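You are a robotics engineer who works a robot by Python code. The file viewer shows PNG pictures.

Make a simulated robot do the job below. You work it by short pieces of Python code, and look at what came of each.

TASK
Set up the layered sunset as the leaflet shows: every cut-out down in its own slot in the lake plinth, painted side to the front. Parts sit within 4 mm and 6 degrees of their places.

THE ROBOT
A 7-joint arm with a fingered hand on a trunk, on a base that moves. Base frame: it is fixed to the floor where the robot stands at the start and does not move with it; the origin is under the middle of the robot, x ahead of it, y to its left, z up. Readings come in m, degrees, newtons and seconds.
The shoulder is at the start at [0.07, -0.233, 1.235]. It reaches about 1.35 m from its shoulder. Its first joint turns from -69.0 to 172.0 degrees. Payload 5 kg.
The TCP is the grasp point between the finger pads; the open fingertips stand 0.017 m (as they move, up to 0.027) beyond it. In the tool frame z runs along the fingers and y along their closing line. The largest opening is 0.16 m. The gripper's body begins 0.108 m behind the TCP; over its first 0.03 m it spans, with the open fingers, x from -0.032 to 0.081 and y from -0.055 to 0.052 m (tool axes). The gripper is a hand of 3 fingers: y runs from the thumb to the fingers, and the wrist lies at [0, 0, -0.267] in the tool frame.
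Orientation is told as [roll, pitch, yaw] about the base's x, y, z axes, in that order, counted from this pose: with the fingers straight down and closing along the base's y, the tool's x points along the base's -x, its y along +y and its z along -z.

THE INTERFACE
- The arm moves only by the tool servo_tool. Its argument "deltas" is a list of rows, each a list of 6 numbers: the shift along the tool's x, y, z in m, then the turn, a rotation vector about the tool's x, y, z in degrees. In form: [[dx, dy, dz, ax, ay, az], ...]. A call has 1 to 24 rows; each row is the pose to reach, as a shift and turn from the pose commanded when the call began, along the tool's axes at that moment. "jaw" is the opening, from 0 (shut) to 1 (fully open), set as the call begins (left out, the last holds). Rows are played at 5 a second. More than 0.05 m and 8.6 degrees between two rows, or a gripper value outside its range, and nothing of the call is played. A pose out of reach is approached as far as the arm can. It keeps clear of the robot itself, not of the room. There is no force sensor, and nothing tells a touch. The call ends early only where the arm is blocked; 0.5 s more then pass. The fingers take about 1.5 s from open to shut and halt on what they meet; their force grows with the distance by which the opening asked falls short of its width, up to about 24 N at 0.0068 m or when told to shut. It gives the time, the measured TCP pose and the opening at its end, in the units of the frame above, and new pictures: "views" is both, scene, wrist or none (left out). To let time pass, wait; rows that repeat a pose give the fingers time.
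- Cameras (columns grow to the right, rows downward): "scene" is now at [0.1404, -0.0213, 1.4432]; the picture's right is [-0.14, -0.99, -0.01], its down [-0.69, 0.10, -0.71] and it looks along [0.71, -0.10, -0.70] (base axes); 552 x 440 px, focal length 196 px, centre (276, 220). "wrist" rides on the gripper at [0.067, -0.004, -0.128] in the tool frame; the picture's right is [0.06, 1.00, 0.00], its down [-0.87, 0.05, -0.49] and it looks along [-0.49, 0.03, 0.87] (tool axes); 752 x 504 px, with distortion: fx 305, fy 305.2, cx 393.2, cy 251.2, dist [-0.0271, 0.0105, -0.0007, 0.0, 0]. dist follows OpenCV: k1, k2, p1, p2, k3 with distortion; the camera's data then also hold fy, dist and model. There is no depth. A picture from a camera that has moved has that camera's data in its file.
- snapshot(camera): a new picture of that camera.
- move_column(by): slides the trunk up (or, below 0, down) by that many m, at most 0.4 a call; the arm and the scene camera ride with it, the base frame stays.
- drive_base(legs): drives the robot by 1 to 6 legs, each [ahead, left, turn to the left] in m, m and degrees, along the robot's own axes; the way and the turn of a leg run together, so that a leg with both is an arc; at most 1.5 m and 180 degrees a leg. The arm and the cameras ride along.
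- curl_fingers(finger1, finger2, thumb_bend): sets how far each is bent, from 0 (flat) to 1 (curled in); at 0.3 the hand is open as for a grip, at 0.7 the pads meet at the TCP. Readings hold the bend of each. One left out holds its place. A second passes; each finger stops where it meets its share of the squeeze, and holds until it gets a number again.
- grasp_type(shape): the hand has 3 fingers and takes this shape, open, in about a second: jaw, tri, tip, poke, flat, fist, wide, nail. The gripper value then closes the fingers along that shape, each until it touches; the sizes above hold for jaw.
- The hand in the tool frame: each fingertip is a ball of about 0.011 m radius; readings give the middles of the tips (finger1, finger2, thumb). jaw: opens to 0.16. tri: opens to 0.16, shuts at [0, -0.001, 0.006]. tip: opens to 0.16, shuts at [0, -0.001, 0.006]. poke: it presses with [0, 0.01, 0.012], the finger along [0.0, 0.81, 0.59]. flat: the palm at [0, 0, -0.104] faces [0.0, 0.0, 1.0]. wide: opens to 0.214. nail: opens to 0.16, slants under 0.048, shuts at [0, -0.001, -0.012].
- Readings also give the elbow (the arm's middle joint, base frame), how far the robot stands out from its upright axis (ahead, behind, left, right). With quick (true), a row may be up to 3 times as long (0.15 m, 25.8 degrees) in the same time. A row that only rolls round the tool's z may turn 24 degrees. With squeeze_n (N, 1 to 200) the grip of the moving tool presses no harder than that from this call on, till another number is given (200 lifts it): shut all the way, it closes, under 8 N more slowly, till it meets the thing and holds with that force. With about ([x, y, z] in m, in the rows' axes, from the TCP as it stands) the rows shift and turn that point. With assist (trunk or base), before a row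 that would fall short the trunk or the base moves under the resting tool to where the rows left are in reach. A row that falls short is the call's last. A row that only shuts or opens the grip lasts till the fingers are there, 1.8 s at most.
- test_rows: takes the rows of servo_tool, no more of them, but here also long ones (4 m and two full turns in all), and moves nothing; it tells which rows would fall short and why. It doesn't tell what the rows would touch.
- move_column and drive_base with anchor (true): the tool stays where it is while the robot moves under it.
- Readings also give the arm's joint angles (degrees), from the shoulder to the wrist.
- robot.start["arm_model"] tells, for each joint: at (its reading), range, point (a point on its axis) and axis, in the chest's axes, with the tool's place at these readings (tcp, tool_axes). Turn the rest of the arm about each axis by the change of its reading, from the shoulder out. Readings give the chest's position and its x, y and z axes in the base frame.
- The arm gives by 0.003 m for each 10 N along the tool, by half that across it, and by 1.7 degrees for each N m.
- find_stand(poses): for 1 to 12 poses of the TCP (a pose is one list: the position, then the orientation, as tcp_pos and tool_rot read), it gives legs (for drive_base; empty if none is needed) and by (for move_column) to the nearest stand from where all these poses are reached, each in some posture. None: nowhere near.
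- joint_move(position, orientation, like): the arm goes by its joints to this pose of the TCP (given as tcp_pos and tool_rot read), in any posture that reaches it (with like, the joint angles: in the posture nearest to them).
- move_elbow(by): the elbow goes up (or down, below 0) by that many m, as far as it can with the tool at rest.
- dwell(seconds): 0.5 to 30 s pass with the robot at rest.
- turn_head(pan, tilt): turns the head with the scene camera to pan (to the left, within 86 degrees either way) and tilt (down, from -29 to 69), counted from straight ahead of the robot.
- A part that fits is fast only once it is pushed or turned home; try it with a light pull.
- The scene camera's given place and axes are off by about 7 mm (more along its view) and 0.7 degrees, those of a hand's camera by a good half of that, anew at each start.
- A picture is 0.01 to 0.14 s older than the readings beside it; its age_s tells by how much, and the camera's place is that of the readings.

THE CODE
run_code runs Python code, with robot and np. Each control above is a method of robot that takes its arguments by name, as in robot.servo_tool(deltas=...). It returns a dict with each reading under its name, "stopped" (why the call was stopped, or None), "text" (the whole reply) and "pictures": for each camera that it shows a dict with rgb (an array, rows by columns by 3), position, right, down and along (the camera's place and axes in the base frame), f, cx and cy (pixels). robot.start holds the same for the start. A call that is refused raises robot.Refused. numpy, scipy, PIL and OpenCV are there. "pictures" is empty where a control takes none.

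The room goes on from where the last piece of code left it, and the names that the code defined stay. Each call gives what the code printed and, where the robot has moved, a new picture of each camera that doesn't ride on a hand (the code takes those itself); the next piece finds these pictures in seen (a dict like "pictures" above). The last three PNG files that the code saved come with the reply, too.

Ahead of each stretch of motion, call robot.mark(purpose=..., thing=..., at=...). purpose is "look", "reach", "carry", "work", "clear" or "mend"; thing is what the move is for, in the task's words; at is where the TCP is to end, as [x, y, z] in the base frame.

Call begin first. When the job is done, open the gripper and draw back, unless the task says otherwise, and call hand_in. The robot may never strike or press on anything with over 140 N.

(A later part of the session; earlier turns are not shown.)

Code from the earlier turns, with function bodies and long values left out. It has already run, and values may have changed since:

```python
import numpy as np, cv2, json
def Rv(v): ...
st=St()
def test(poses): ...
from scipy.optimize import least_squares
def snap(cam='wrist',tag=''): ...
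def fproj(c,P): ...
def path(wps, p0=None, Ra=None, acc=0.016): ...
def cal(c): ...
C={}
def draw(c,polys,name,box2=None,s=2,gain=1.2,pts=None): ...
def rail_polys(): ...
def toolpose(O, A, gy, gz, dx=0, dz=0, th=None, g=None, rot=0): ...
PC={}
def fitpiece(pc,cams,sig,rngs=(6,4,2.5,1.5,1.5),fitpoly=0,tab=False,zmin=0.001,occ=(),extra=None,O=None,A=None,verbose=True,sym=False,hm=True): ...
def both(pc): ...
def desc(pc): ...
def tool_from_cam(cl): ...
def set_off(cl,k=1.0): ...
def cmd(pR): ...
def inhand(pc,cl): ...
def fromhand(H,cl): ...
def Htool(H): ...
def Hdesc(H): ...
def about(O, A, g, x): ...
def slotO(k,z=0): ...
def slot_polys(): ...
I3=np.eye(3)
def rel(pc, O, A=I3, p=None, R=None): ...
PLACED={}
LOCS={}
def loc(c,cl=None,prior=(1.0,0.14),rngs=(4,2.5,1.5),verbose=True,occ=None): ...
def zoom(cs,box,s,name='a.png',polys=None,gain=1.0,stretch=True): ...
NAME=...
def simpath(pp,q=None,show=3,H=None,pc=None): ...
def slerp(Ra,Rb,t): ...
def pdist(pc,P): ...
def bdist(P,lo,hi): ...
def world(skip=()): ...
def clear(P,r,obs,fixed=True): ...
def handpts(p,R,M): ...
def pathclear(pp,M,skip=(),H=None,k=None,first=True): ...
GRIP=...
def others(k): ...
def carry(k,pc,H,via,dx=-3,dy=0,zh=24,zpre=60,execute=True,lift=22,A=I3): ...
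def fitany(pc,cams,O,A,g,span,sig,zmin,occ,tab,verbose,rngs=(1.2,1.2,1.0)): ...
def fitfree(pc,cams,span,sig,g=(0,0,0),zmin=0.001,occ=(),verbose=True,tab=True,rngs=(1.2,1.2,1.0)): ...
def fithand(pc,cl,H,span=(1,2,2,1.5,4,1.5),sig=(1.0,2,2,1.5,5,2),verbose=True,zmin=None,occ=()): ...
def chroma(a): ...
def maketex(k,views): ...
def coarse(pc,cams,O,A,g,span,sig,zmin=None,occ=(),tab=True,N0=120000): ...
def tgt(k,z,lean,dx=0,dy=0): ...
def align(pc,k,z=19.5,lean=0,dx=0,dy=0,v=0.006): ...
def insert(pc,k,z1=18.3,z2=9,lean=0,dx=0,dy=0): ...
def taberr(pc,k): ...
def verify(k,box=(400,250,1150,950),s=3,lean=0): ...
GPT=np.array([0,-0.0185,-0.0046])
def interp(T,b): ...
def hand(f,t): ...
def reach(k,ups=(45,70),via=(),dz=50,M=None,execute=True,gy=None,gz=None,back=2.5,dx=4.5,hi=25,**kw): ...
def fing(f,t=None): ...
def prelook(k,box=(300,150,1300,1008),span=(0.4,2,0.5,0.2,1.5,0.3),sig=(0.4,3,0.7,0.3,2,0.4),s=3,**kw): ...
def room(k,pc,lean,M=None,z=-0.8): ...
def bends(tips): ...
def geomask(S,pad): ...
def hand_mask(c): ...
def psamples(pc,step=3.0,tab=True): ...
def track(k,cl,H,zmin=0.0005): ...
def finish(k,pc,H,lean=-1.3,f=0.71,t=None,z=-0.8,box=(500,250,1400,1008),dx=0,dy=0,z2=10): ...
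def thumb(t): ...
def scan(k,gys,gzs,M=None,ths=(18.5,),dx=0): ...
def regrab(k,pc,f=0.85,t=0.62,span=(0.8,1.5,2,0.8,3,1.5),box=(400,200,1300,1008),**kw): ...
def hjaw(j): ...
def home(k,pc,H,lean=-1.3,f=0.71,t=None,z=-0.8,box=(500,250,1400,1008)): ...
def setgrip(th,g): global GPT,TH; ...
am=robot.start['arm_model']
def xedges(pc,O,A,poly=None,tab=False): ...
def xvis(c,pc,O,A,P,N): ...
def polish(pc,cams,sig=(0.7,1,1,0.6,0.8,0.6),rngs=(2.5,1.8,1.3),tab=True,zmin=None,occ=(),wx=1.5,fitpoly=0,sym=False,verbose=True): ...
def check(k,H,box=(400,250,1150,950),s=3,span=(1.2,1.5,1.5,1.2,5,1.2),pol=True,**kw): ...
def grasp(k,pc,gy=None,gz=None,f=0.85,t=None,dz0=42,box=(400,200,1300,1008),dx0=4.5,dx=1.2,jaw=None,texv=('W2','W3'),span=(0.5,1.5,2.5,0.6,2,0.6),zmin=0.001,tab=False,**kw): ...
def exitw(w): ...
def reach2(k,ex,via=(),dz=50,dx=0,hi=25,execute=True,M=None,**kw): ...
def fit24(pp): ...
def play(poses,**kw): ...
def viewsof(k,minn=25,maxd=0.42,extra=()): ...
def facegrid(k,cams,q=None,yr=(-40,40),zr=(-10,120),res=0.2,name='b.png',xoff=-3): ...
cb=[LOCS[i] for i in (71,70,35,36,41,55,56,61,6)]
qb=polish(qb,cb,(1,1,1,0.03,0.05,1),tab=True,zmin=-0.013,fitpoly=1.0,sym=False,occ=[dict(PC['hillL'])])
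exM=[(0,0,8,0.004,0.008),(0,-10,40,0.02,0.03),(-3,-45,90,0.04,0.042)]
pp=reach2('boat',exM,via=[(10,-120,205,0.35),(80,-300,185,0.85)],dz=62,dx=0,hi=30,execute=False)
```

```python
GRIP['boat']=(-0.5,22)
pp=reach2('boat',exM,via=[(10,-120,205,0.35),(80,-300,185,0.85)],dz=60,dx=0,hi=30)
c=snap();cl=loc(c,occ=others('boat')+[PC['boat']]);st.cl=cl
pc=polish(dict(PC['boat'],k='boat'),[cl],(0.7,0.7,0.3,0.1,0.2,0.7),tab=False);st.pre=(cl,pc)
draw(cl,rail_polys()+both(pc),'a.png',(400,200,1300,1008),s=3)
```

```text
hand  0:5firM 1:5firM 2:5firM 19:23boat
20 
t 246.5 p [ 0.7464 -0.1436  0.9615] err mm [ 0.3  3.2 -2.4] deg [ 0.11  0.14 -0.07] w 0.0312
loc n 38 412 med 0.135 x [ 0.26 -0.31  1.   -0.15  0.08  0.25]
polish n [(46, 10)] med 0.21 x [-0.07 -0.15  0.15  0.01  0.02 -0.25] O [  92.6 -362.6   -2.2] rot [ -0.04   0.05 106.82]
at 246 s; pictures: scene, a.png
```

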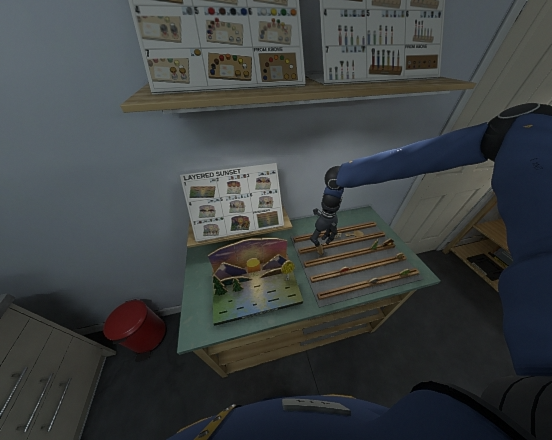

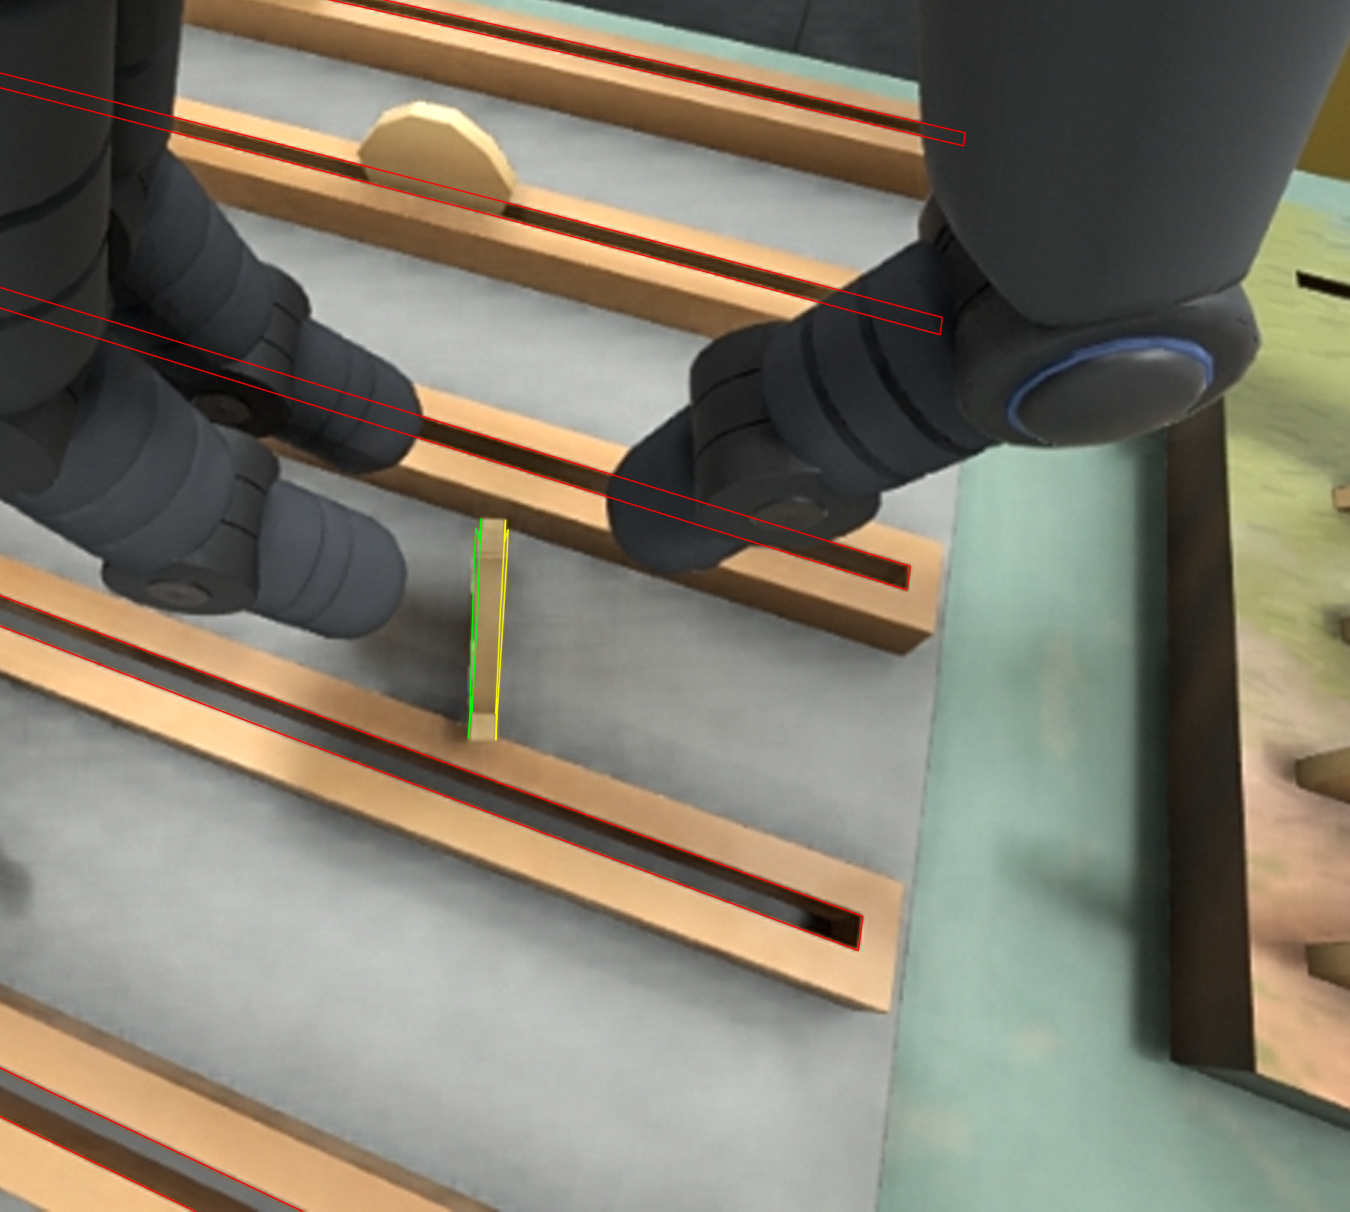

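```python
def descend(k,pc,dz0,dx=0,jaw=None,**kw):
    gy,gz=GRIP[k];set_off(st.cl,0.85);P=lambda dz: cmd(toolpose(pc['O'],pc['A'],gy,gz,dz=dz,dx=dx,**kw))
    play(path([P(dz0)+(0.004,0.01),P(5)+(0.003,0.012),P(0)+(0,0.004)]),**({} if jaw is None else dict(jaw=jaw)))
descend('boat',pc,48,dx=0.3)
c=snap();cl=loc(c,occ=others('boat')+[pc]);st.cl=cl
pc=polish(pc,[cl],(0.7,0.7,0.3,0.1,0.2,0.7),tab=False);print(Hdesc(inhand(pc,cl)))
g_=Htool(inhand(pc,cl));g_=g_[1].T@(GPT-g_[0])*1000
if abs(g_[0])<2 and g_[2]>17.5:
    play([(st.p,st.R)],jaw=0,squeeze_n=16);print(st.last['bend'],st.last['fingertips'])
    c=snap();cl=loc(c,occ=others('boat')+[pc]);st.cl=cl
    pc=polish(pc,[cl],(1.5,1,1,1,3,2),rngs=(4,3,2,1.3),tab=False);H=inhand(pc,cl);print(Hdesc(H))
draw(cl,both(pc),'a.png',(600,400,1000,800),s=6)
```

```text
offset mm [-0.6 -2.6  2.3] deg [-0.   -0.15  0.2 ]
t 248.1 p [ 0.7444 -0.1481  0.9033] err mm [-1.2  1.1 -3. ] deg [ 0.13  0.29 -0.03] w 0.0312
loc n 20 317 med 0.139 x [-0.96 -0.59 -0.13 -0.05  0.05  0.22]
polish n [(70, 9)] med 0.19 x [-0.3  -0.23  0.03  0.02  0.13  0.89] O [  92.9 -362.8   -2.2] rot [ -0.15   0.15 107.71]
grip point in piece [-0.   1.9 20.5] piece rot in hand [-0.    0.17  0.88]
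t 249.8 p [ 0.7444 -0.1484  0.9033] err mm [-1.2  0.8 -3. ] deg [ 0.17  0.2  -0.03] w 0.0026
[0.69, 0.7, 0.7] [[0.0149, 0.0133, 0.0064], [-0.0151, 0.0101, 0.0064], [-0.0008, -0.0125, 0.0047]]
loc n 19 299 med 0.138 x [-0.93 -0.58 -0.21 -0.05  0.04  0.22]
polish n [(8, 7)] med 0.13 x [ 0.06  0.29  0.01 -0.21 -0.58 -2.09] O [  92.6 -362.9   -2.2] rot [  0.24  -0.44 105.62]
grip point in piece [-0.3  1.5 20.5] piece rot in hand [-0.17 -0.39 -1.19]
at 250 s; pictures: scene, a.png
```

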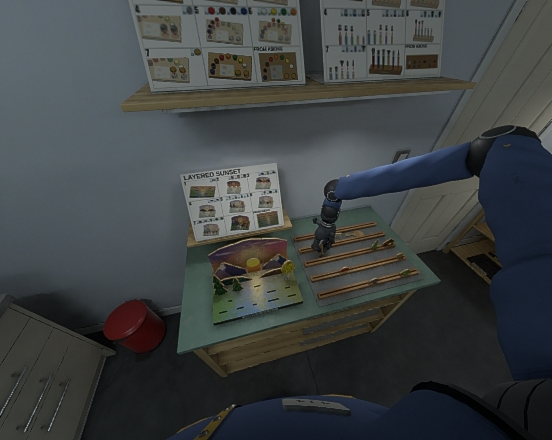

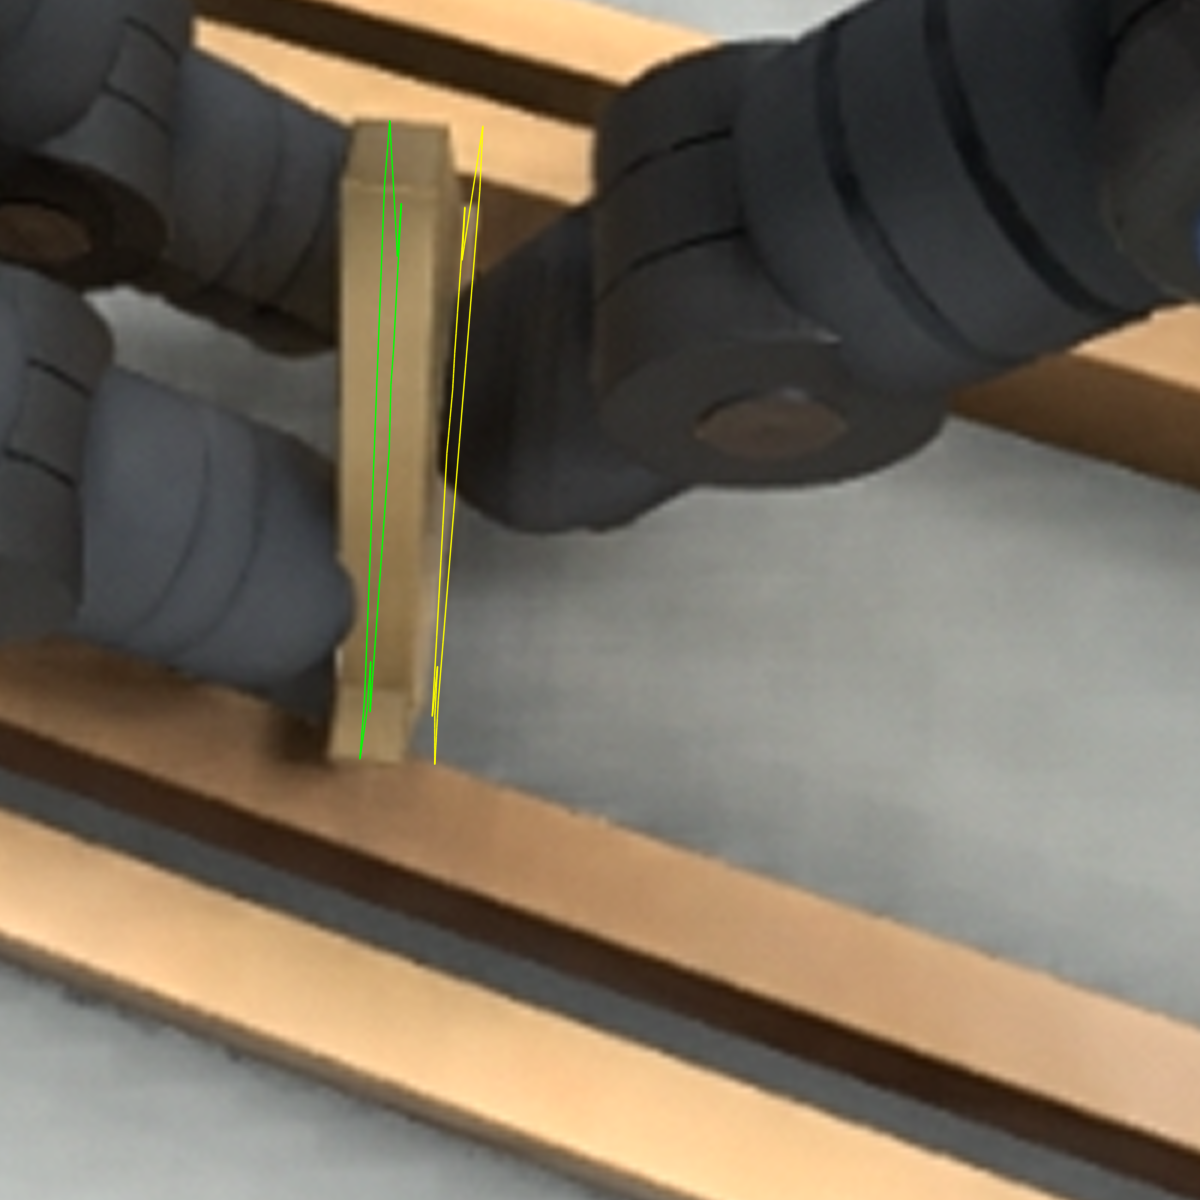

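```python
def topx(XY,box,s): XY=np.array(XY,float);return np.c_[(752*s-0.5-XY[:,0]-box[0]*s/2)/s-0.5,(504*s-0.5-XY[:,1]-box[1]*s/2)/s-0.5]
def pnp(pc,cl,Pp,uv,sig=(2,2,1.5,2,5,8),g=(0,0,20)):
    Pp=np.array(Pp,float)/1000;g=np.array(g,float)
    def f(x):
        O,A=about(pc['O'],pc['A'],g,x);return np.r_[(fproj(cl,Pp@A.T+O)-uv).ravel(),x/np.array(sig)*0.5]
    s=least_squares(f,np.zeros(6));O,A=about(pc['O'],pc['A'],g,s.x);out=dict(pc,O=O,A=A);print('pnp',np.round(s.x,2),'res',np.round(s.fun[:-6],1),desc(out));return out
Pp=[(-3,1.2,61.5),(3,1.2,61.5),(-3,-4,61.8),(3,-4,61.8),(-3,-21.2,12.9),(3,-21.2,12.9),(-3,-26.6,13.1),(3,-26.6,13.1)]
uv=topx([(357,121),(448,125),(345,181),(445,186),(340,685),(410,690),(328,756),(402,759)],(600,400),6)
q=pnp(pc,cl,Pp,uv)
q=polish(q,[cl],(0.5,0.5,0.5,0.5,1,1.5),rngs=(1.5,1.3),tab=False);print(Hdesc(inhand(q,cl)))
zoom([cl,cl],(660,420,800,680),6,'a.png',polys=[[],both(q)])
```

```text
pnp [-1.82  0.37 -0.16  0.37 -0.53 -1.47] res [ 0.2  0.6 -0.1  0.1 -0.5 -0.1  0.4 -0.5  0.5 -0.4  0.  -0.7 -0.3  0.8
 -0.4  0.1] O [  92.6 -364.6   -2.3] rot [  0.99  -0.47 104.15]
polish n [(41, 6)] med 0.19 x [ 0.53 -0.39  0.17 -0.28 -0.5  -0.98] O [  92.8 -364.    -2.2] rot [  1.24  -1.06 103.16]
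grip point in piece [ 1.1  1.5 20.5] piece rot in hand [-0.08 -1.41 -3.64]
at 250 s; pictures: a.png
```

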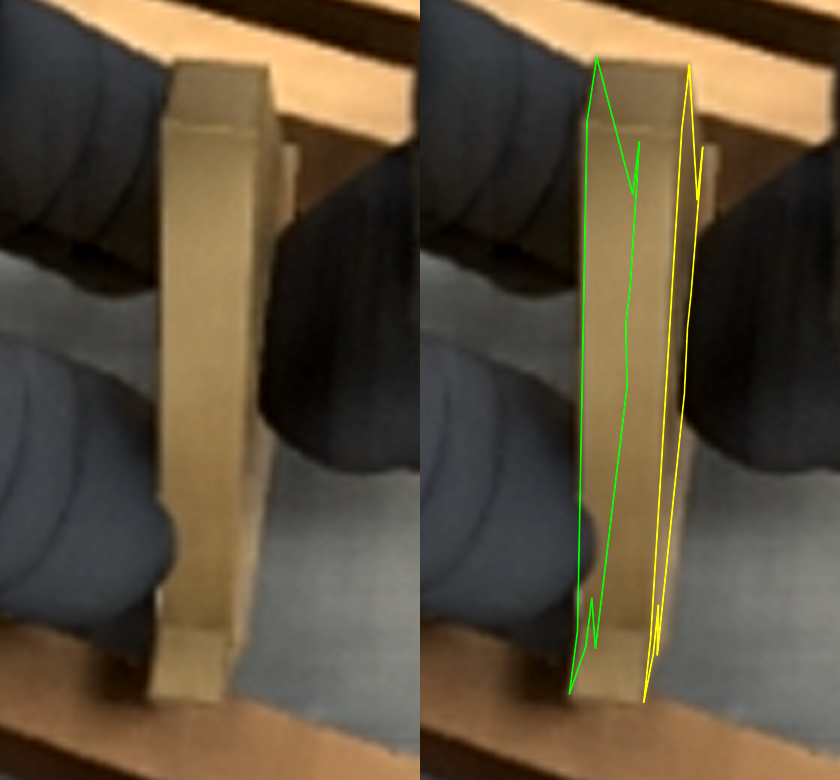

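```python
Pp=[(-3,1.2,61.5),(3,1.2,61.5),(-3,-4,61.8),(3,-4,61.8),(-3,-21.2,12.9),(3,-21.2,12.9),(-3,-26.6,13.1),(3,-26.6,13.1),(3,26.6,12.9),(3,-14,-14.6)]
uv=topx([(175,60),(268,64),(163,120),(261,127),(158,625),(233,630),(149,696),(224,700),(298,146),(245,647)],(660,420),6)
q=pnp(q,cl,Pp,uv,sig=(2,1,1,1,5,8));print(Hdesc(inhand(q,cl)))
zoom([cl,cl],(660,420,800,680),6,'a.png',polys=[[],both(q)])
pc=q;H=inhand(q,cl);HSHUT=hand(0.695,0.695)
viaB=[(88,-360,48,0.05),(-85,-260,62,0.65),(-92,-60,58,1)]
pp=carry('boat',pc,H,via=viaB,lift=20,dx=0,dy=0,zpre=46,execute=False)
```

```text
pnp [ 0.57  0.24  0.09  0.46 -0.86 -1.41] res [-0.1  0.6 -0.  -0.2 -0.2 -0.1  0.4 -0.5 -0.3 -0.1  0.1 -0.8 -0.1  1.1
  0.   0.1  0.2  0.4  0.  -0.6] O [  92.3 -363.2   -2.1] rot [  2.34  -1.24 101.75]
grip point in piece [ 0.5  1.3 20.4] piece rot in hand [ 0.36 -2.29 -5.04]
hand  0:15rail2 1:22rail2 12:18birch 13:3birch 14:2birch 15:5birch 19:13sun 20:8sun
piece 0:3rail2 1:5rail2 2:6rail2 3:15rail2 19:16plinth 20:5plinth
21
every row is in reach
fingertips at the last pose, as now bent (base frame): [[0.587, 0.179, 0.921], [0.584, 0.209, 0.921], [0.609, 0.199, 0.921]]
at 250 s; pictures: scene, a.png
```

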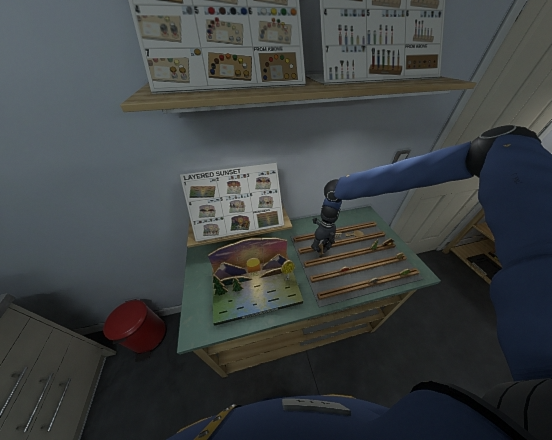

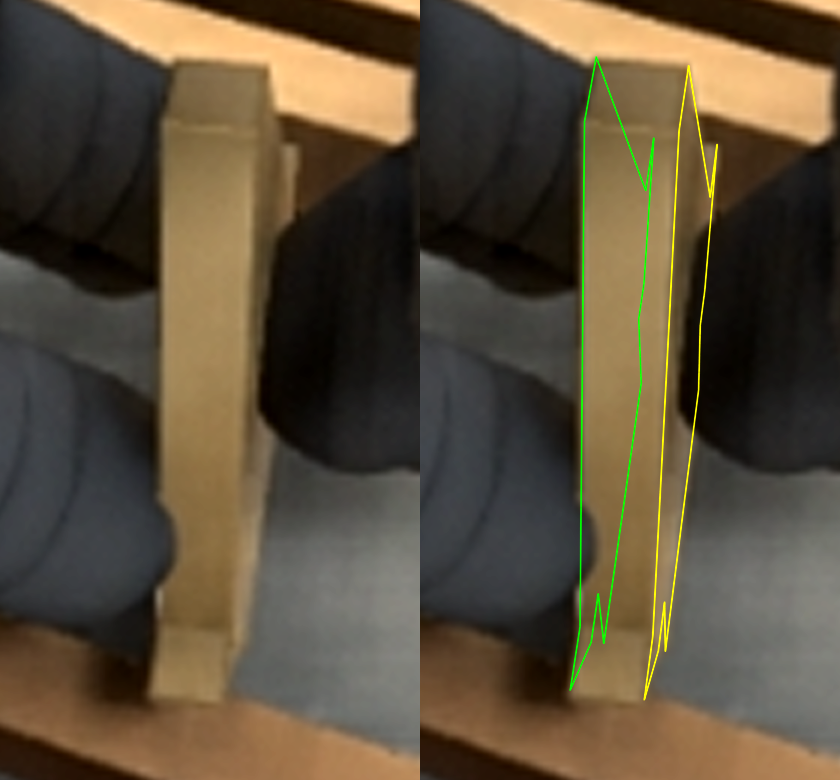

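```python
viaB=[(88,-360,48,0.05),(-112,-270,60,0.7),(-116,-70,58,1)]
pp=carry('boat',pc,H,via=viaB,lift=20,dx=0,dy=0,zpre=46,execute=False)
```

```text
hand  0:15rail2 1:22rail2 20:13sun 21:8sun
piece 0:3rail2 1:5rail2 2:6rail2 3:15rail2 20:16plinth 21:5plinth
22
every row is in reach
fingertips at the last pose, as now bent (base frame): [[0.587, 0.179, 0.921], [0.584, 0.209, 0.921], [0.609, 0.199, 0.921]]
at 250 s; pictures: scene
```

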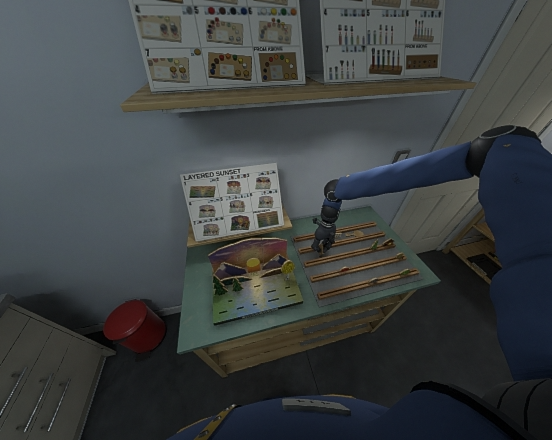

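```python
print(HSHUT[:,:3].min(0),HSHUT[:,:3].max(0),HSHUT[np.argmax(HSHUT[:,0])])
pp=carry('boat',pc,H,via=viaB,lift=20,dx=0,dy=0,zpre=46,A=Rv([0,-1,0]))
def check3(k,H,sig=(0.5,0.5,0.5,0.5,1,1.5),box=(600,400,900,700),s=4,rngs=(2,1.5,1.3),**kw):
    c=snap();cl=loc(c,occ=others(k)+[dict(PC[k],**dict(zip('OA',fromhand(H,cal(c)))))]);st.cl=cl
    q=dict(PC[k],k=k,**dict(zip('OA',fromhand(H,cl))));print('by grip',desc(q));taberr(q,k)
    q2=polish(q,[cl],sig,rngs=rngs,**kw);print(Hdesc(inhand(q2,cl)));taberr(q2,k)
    zoom([cl,cl,cl],box,s,'a.png',polys=[[],slot_polys()+both(q),slot_polys()+both(q2)]);return q,q2
qa,qb=check3('boat',H,box=(640,400,830,720),s=6,tab=False)
print(st.last['bend'],st.last['fingertips'])
```

```text
[ -15.      -52.9875 -267.    ] [66.     50.4562  5.975 ] [  66.    0. -138.   20.]
hand  0:15rail2 1:22rail2 20:15sun 21:10sun
piece 0:3rail2 1:5rail2 2:6rail2 3:15rail2 20:16plinth 21:5plinth
22
t 254.7 p [0.5965 0.1983 0.9281] err mm [-1.   2.9 -0.4] deg [0.13 0.22 0.25] w 0.0026
loc n 78 0 med 0.094 x [0.33 0.22 0.85 0.02 0.02 0.07]
by grip O [-21.3  -5.2  22.3] rot [ 0.22 -0.9   0.25]
tab corner errors [-1.1  2.8  6.3] [-1.   2.8  6.2]
polish n [(41, 5)] med 0.17 x [ 0.37 -0.14  0.15 -0.09 -0.95  0.02] O [-20.9  -5.4  22.4] rot [ 0.13 -1.85  0.27]
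grip point in piece [ 0.5  1.4 20.2] piece rot in hand [ 0.23 -3.23 -5.02]
tab corner errors [-0.5  2.7  6.4] [-0.4  2.7  6.4]
[0.69, 0.7, 0.7] [[0.0149, 0.0133, 0.0064], [-0.0151, 0.0101, 0.0064], [-0.0001, -0.0111, 0.0042]]
at 255 s; pictures: scene, a.png
```

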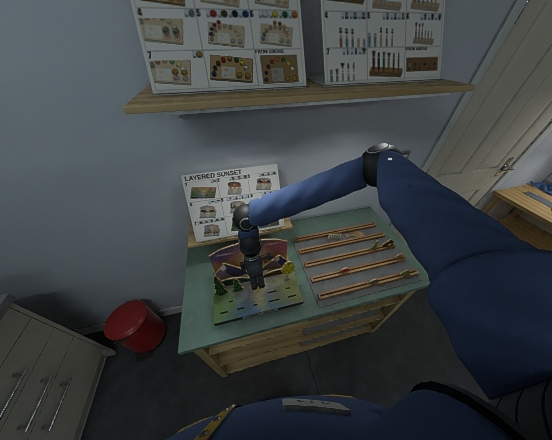

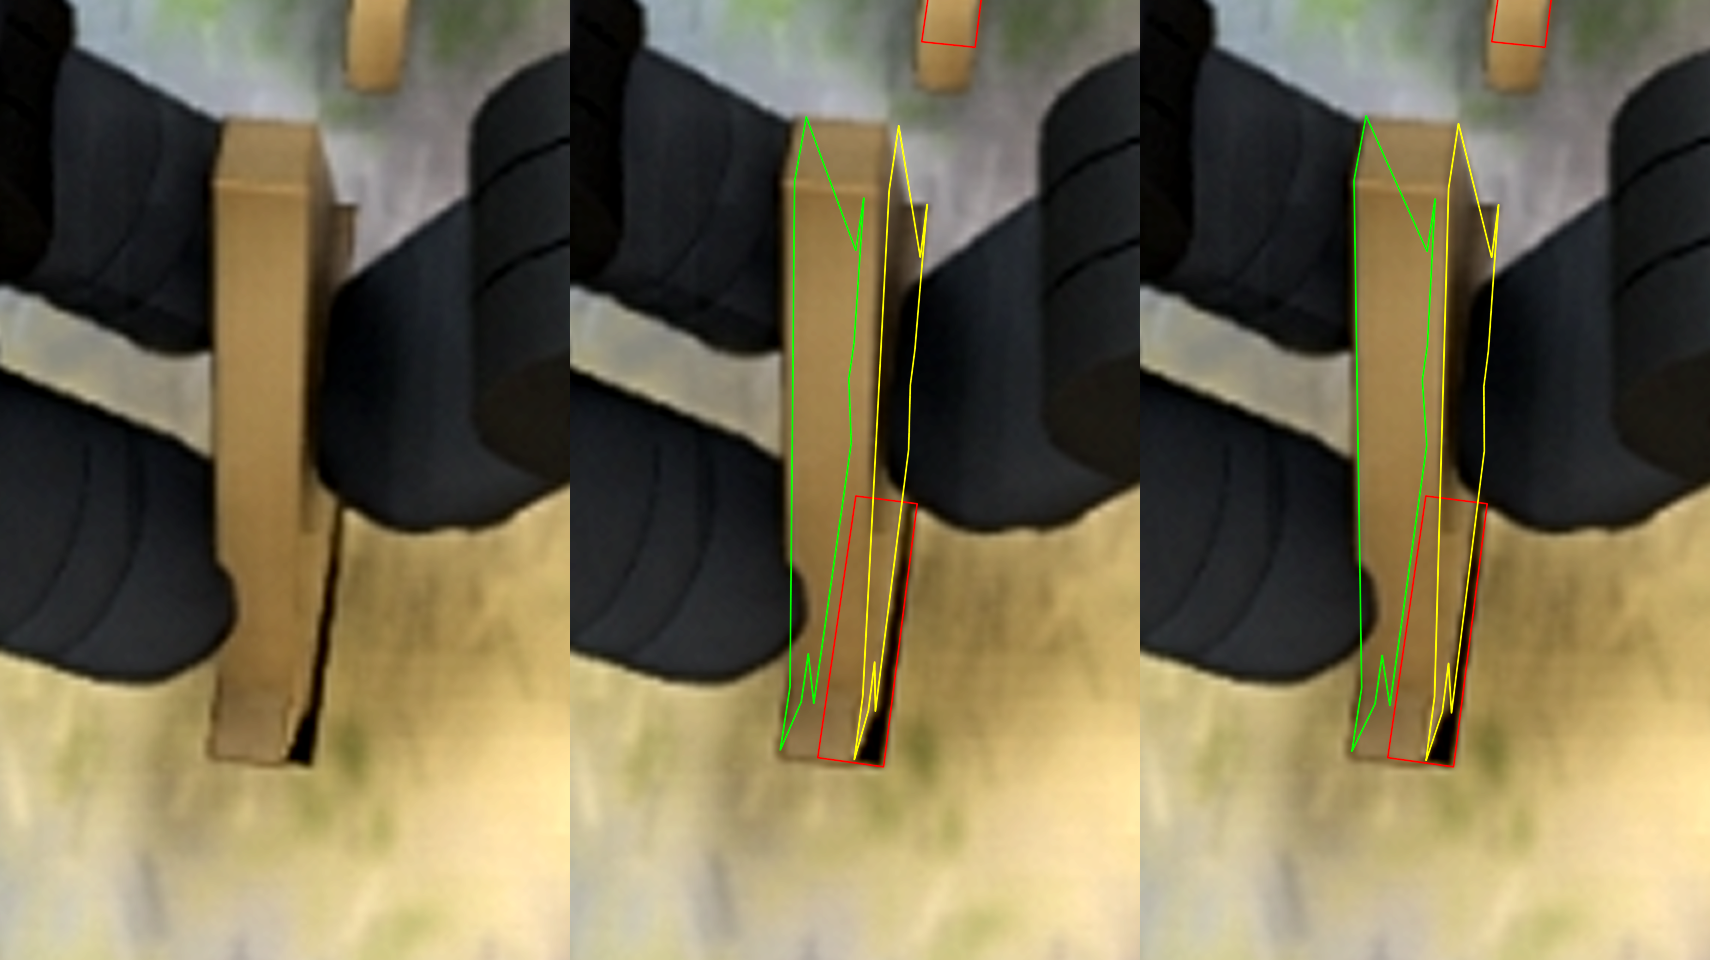

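```python
cl=st.cl
uv=topx([(228,118),(318,122),(214,182),(309,187),(219,685),(293,690),(208,757),(286,762),(357,205),(306,710)],(640,400),6)
pc=pnp(qb,cl,Pp,uv,sig=(2,1,0.6,0.7,5,5));H=inhand(pc,cl);print(Hdesc(H));taberr(pc,'boat')
room('boat',pc,0,M=hjaw(0.08))
align(pc,'boat',z=19.5,lean=-0.5)
qa,qb=check3('boat',H,sig=(0.2,0.3,0.3,0.2,0.3,0.4),box=(640,400,830,720),s=6,tab=False)
```

```text
pnp [-0.15 -0.04  0.04  0.09  0.31  0.13] res [ 0.2  0.3 -0.2 -0.3 -0.1  0.3 -0.  -0.3 -0.1 -0.3  0.1 -0.9 -0.3  1.
  0.3  0.3  0.3  0.2 -0.3 -0.3] O [-21.2  -5.4  22.4] rot [ 0.22 -1.54  0.4 ]
grip point in piece [ 0.7  1.4 20.2] piece rot in hand [ 0.33 -2.93 -4.89]
tab corner errors [-0.9  2.7  6.5] [-0.7  2.7  6.4]
hand room at seat (np.float64(5.292183295793869), 'sun')
t 255.4 p [0.5979 0.1957 0.9254] err mm [-1.4  2.6 -0.2] deg [-0.02  0.13  0.15] w 0.0026
loc n 76 0 med 0.072 x [-0.74  0.55  0.05 -0.1   0.04 -0.03]
by grip O [-19.7  -8.8  19.3] rot [-0.24 -0.48 -0.14]
tab corner errors [ 0.5 -0.8  3.3] [ 0.4 -0.8  3.4]
polish n [(46, 4)] med 0.19 x [ 0.06 -0.01  0.04 -0.03 -0.08 -0.33] O [-19.6  -8.8  19.4] rot [-0.27 -0.57 -0.47]
grip point in piece [ 0.6  1.4 20.2] piece rot in hand [ 0.31 -3.01 -5.22]
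tab corner errors [ 0.7 -0.8  3.3] [ 0.4 -0.8  3.5]
at 255 s; pictures: scene, a.png
```

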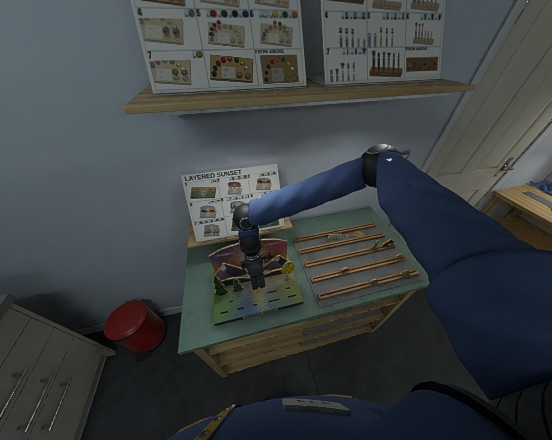

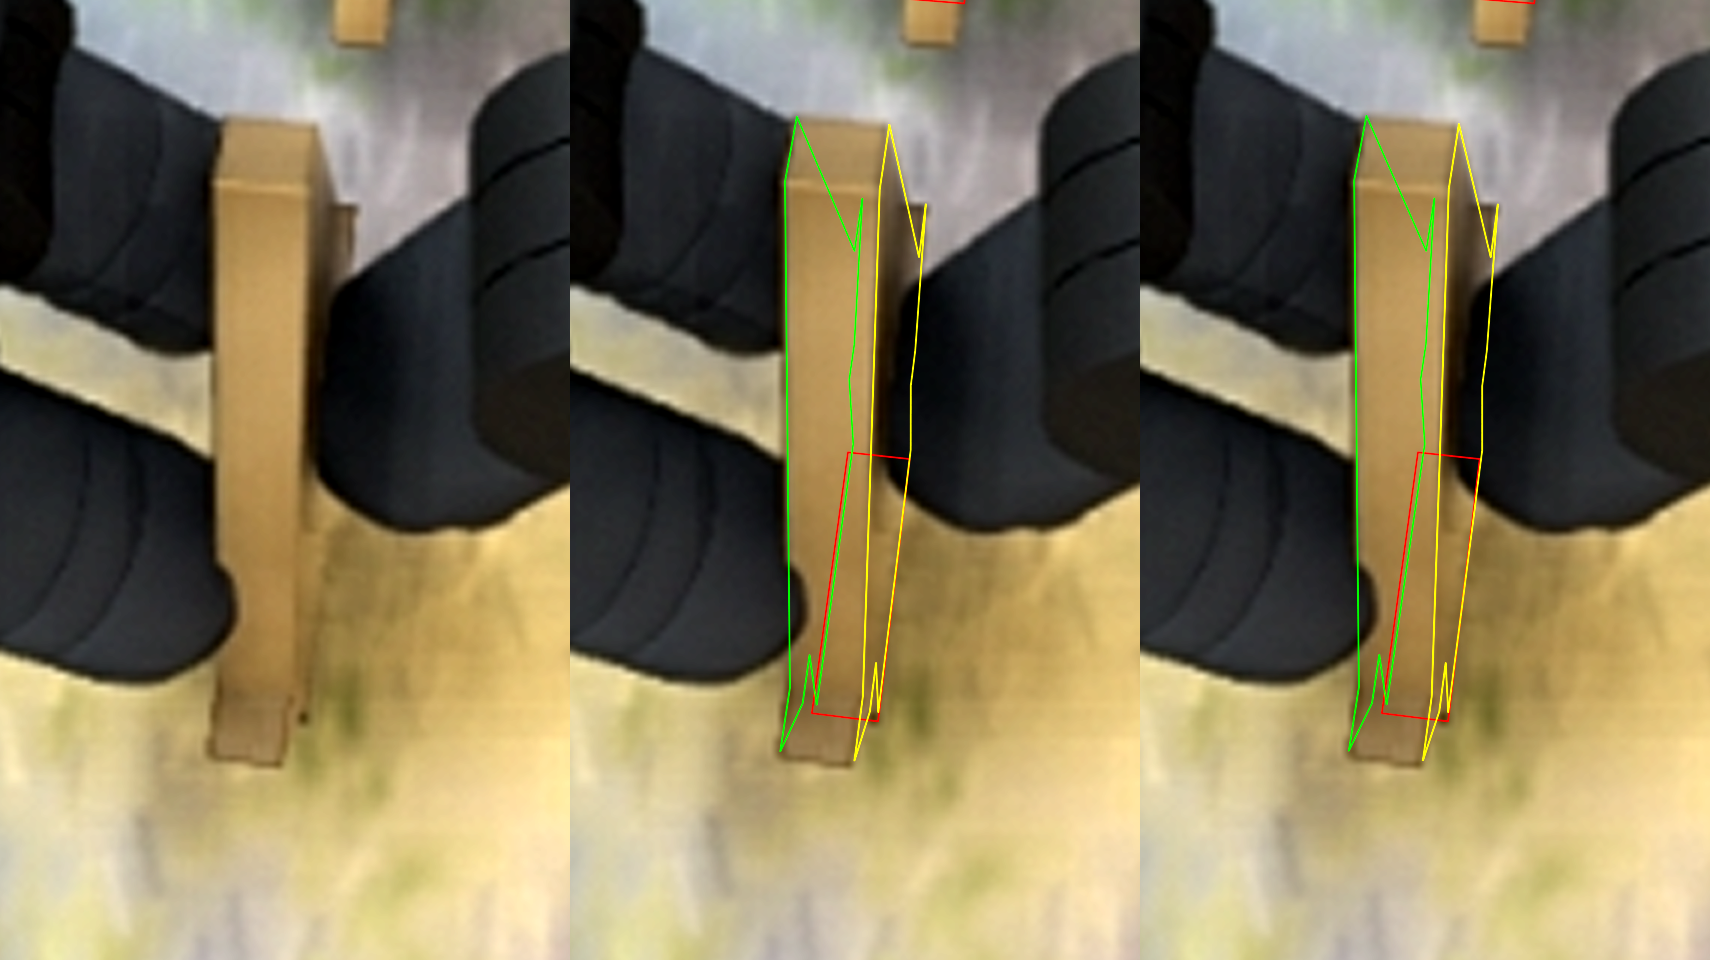

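```python
insert(qa,'boat',z1=18,z2=9.5,lean=-0.5)
qa,qb=check3('boat',H,sig=(0.4,0.6,2,0.6,0.7,0.6),box=(640,400,830,720),s=6,tab=False,zmin=0.0005,rngs=(3,2,1.3))
```

```text
t 256.5 p [0.5984 0.1952 0.9147] err mm [-0.5  1.5 -1. ] deg [-0.04 -0.01 -0.09] w 0.0026
loc n 76 0 med 0.074 x [-0.98  0.2  -0.84 -0.05  0.03 -0.04]
by grip O [-20.2  -8.6   9.2] rot [-0.05 -0.48 -0.14]
tab corner errors [-0.  -0.6 -6.8] [-0.1 -0.6 -6.7]
polish n [(42, 7)] med 0.23 x [ 0.12 -0.7   1.55  0.87  0.   -0.49] O [-20.1  -9.3  10.8] rot [ 0.82 -0.48 -0.63]
grip point in piece [ 0.5  2.4 18.6] piece rot in hand [ 1.22 -2.96 -5.36]
tab corner errors [ 0.2 -1.  -5. ] [-0.1 -1.  -5.4]
at 257 s; pictures: scene, a.png
```

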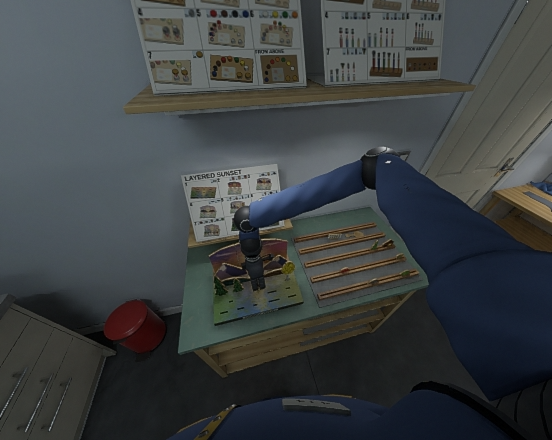

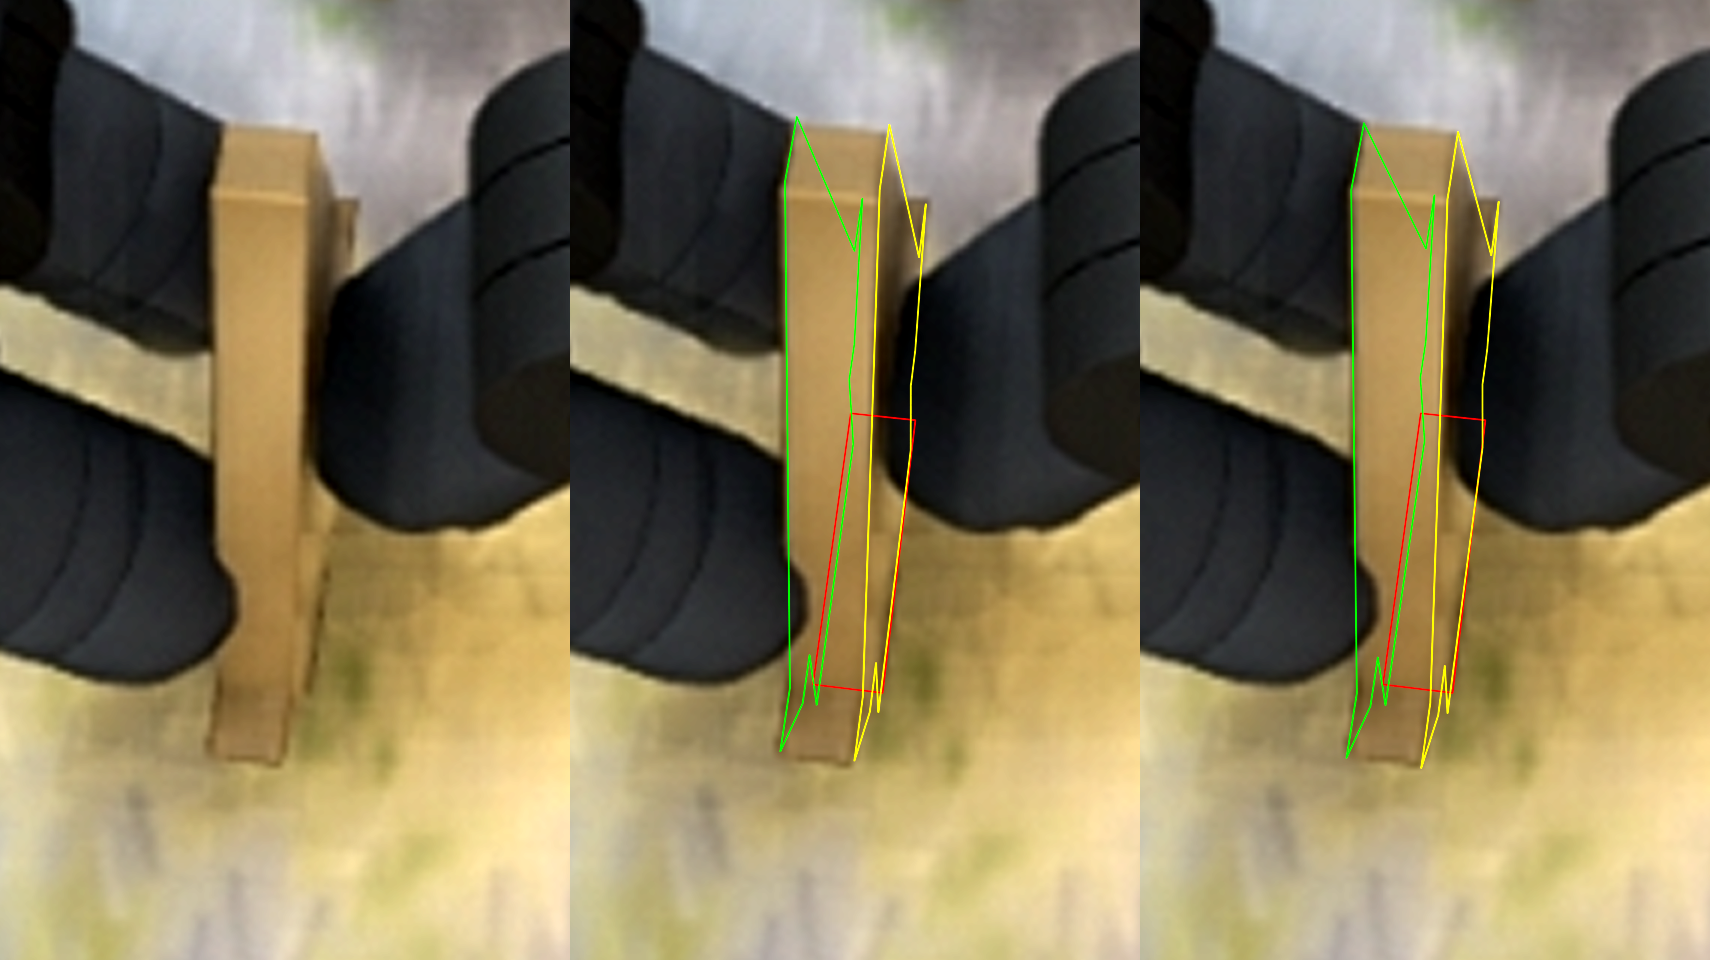

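```python
def seat2(k,pc,lean=0,z=-0.5):
    robot.mark(purpose='work',thing=NAME[k],at=[float(x) for x in rel(pc,slotO(k,z))[0]])
    o=slotO(k,z);o[:2]=0.5*(o[:2]+[0.14*lean/1000,0])+0.5*pc['O'][:2]
    a=rel(pc,o,Rv([0,lean,0]));play(path([(a[0],a[1],0,0.003)]))
    robot.mark(purpose='clear',thing=NAME[k],at=[float(x) for x in st.p+[0,0,0.06]])
def verify2(k,box=(640,400,830,720),s=6,sig=(0.4,0.5,2,0.4,1.5,0.6)):
    q=dict(PC[k],k=k,O=slotO(k),A=I3);c=snap();cl=loc(c,occ=others(k)+[q]);st.cl=cl
    q2=polish(q,[cl],sig,rngs=(3,2,1.3),tab=False,zmin=0.0005);print('rel slot',np.round((q2['O']-slotO(k))*1000,1))
    zoom([cl,cl,cl],box,s,'a.png',polys=[[],slot_polys()+both(q),slot_polys()+both(q2)]);PLACED[k]=q
    print('room',clear(*handpts(*tool_from_cam(st.cl),hand(*bends(st.last['fingertips']))),world((k,))));return q2
pc=dict(qa,O=(qa['O']*2+qb['O'])/3,A=slerp(qa['A'],qb['A'],0.5))
seat2('boat',pc,lean=-0.5)
play([(st.p,st.R)],jaw=0.09);print(st.last['fingertips'])
q=verify2('boat')
```

```text
t 257.6 p [0.5992 0.1955 0.9045] err mm [ 0.4  1.2 -0.9] deg [ 0.09  0.31 -0.08] w 0.0026
t 258.9 p [0.5974 0.1955 0.9044] err mm [-1.4  1.2 -1. ] deg [0.01 0.19 0.12] w 0.0144
[[0.015, 0.0167, 0.0061], [-0.0149, 0.0172, 0.0066], [-0.0002, -0.0198, 0.0042]]
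loc n 80 0 med 0.077 x [-0.68  0.47  0.43 -0.06  0.02  0.06]
polish n [(49, 9)] med 0.18 x [ 0.3  -1.11  1.72  0.29 -0.12 -0.23] O [-19.7  -9.1   1.7] rot [ 0.29 -0.12 -0.23]
rel slot [ 0.3 -1.1  1.7]
room (np.float64(4.236373940191864), 'sun')
at 259 s; pictures: scene, a.png
```

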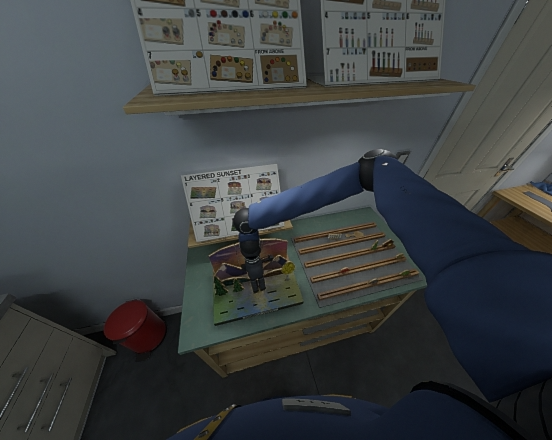

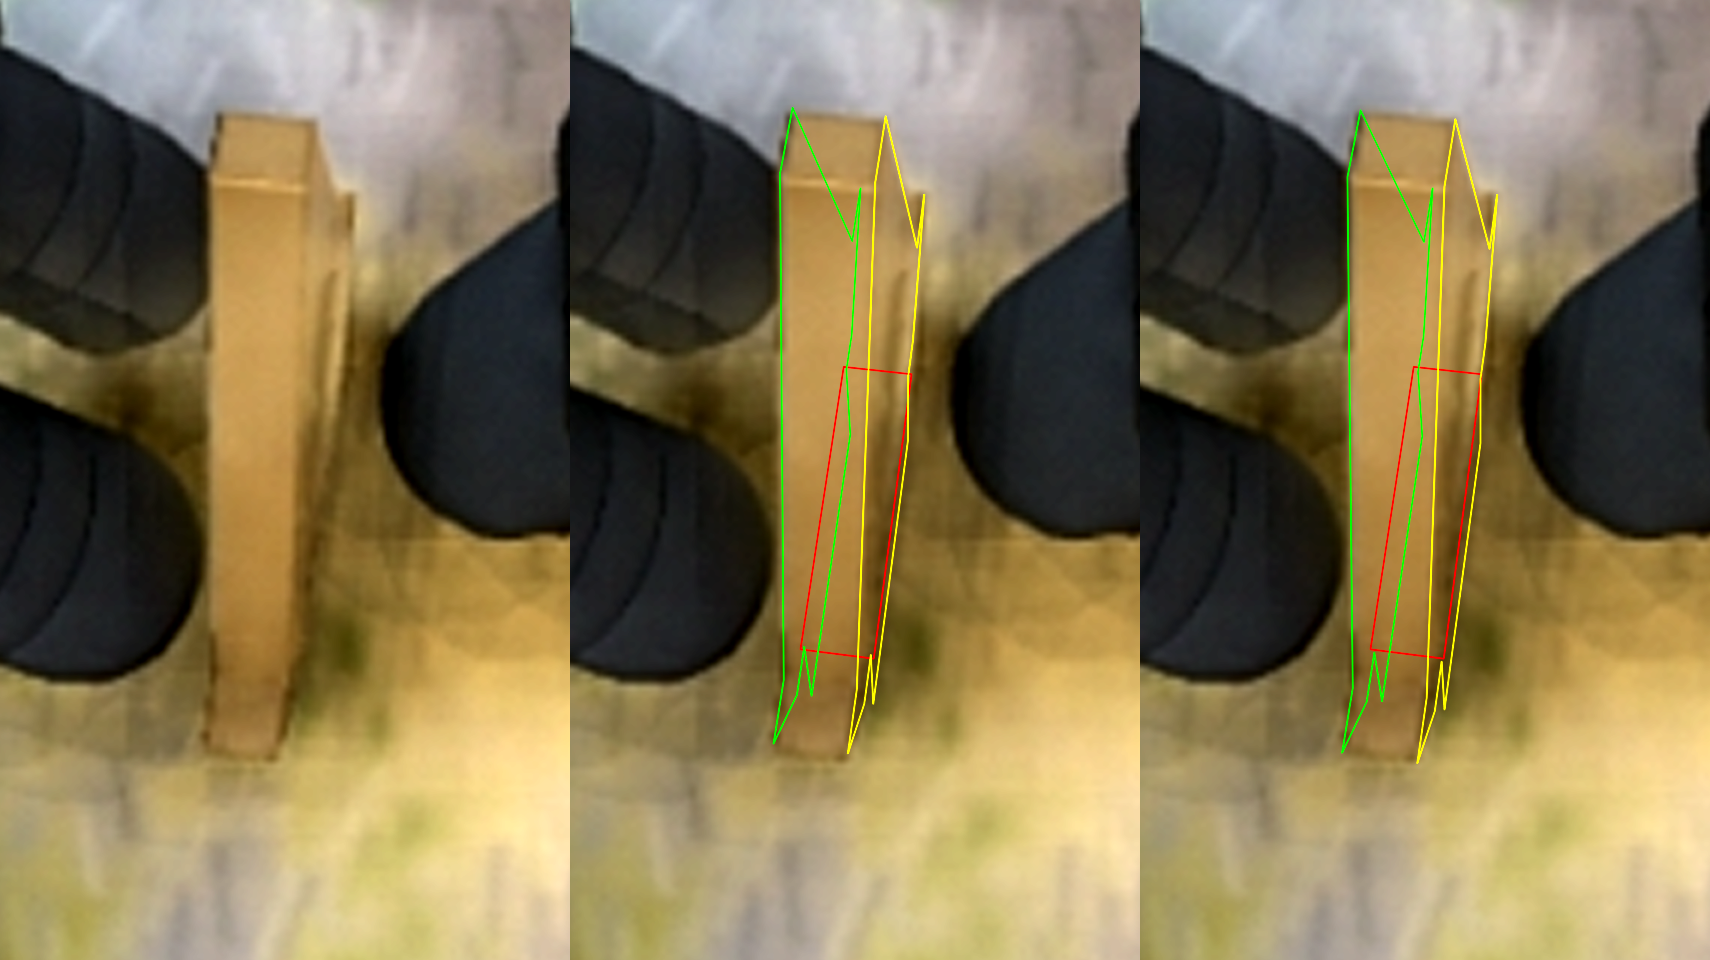

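```python
HOPEN=hjaw(0.09)
k='firS';print(viewsof(k))
cams=[LOCS[61],LOCS[62],C['W2'],C['W1']]
qf=polish(PC[k],cams,(0.3,1,0.5,0.1,1,0.3),tab=False,zmin=0.001,fitpoly=1.0,sym=True)
print(np.round(np.array(qf['poly']),1).tolist())
facegrid(k,cams,qf,yr=(-30,30),zr=(-10,85),res=0.15)
PC[k].update(O=qf['O'],A=qf['A'],poly=qf['poly'])
def seatroom(k,gy,gz,th,g,Ms):
    b=toolpose(slotO(k),I3,gy,gz,th=th,g=np.array([0,*g])/1000);a=toolpose(PC[k]['O'],PC[k]['A'],gy,gz,th=th,g=np.array([0,*g])/1000)
    print(k,gy,gz,th,'seat',['%.1f %s'%clear(*handpts(*b,M),world((k,))) for M in Ms],'pick',['%.1f %s'%clear(*handpts(*a,M),world((k,))) for M in Ms])
for gy in (0,-2):
    seatroom(k,gy,33,14,(-10,0),[hand(0.755,0.665),hand(0.74,0.63)])
    seatroom(k,gy,33,18,(-13,-2),[hand(0.77,0.655),hand(0.75,0.62)])
    seatroom(k,gy,33,22,(-19.5,-5.5),[hand(0.8,0.615),hand(0.76,0.585)])
```

```text
[(5, 52, [-233, 32, 304]), (13, 88, [101, 10, 306]), (16, 67, [111, 12, 298]), (21, 73, [121, -133, 330]), (22, 76, [122, -133, 281]), (27, 40, [-335, 24, 107]), (28, 47, [-272, 13, 100]), (29, 47, [-272, 13, 100]), (35, 91, [-74, 9, 233]), (36, 87, [-71, 9, 185]), (41, 100, [30, -18, 246]), (42, 89, [27, -18, 202]), (61, 92, [-140, -6, 185]), (62, 94, [-144, -5, 146]), (89, 46, [122, 303, 217]), (90, 36, [118, 299, 159]), (91, 42, [118, 299, 159])]
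polish n [(87, 16), (89, 14), (52, 0), (67, 0)] med 0.32 x [ 0.02 -0.02  0.32 -0.02 -0.03 -0.18] O [  43.2 -645.    -3.1] rot [ 0.02 -0.37  0.31]
[[10.3, 0.0], [21.5, 8.5], [10.2, 28.3], [16.4, 30.6], [6.2, 50.5], [11.0, 52.3], [0.0, 76.9], [-0.0, 76.9], [-11.0, 52.3], [-6.2, 50.5], [-16.4, 30.6], [-10.2, 28.3], [-21.5, 8.5], [-10.3, 0.0]]
firS 0 33 14 seat ['7.1 firT', '5.1 firT'] pick ['18.1 rail3', '17.0 rail3']
firS 0 33 18 seat ['10.0 firT', '7.5 firT'] pick ['16.6 rail3', '15.4 rail3']
firS 0 33 22 seat ['12.4 firT', '9.6 firT'] pick ['14.5 rail3', '11.2 rail3']
firS -2 33 14 seat ['8.7 firT', '6.5 firT'] pick ['18.1 rail3', '17.0 rail3']
firS -2 33 18 seat ['11.3 firT', '8.8 firT'] pick ['16.6 rail3', '15.4 rail3']
firS -2 33 22 seat ['13.5 firT', '10.8 firT'] pick ['14.5 rail3', '11.2 rail3']
at 259 s; pictures: b.png
```

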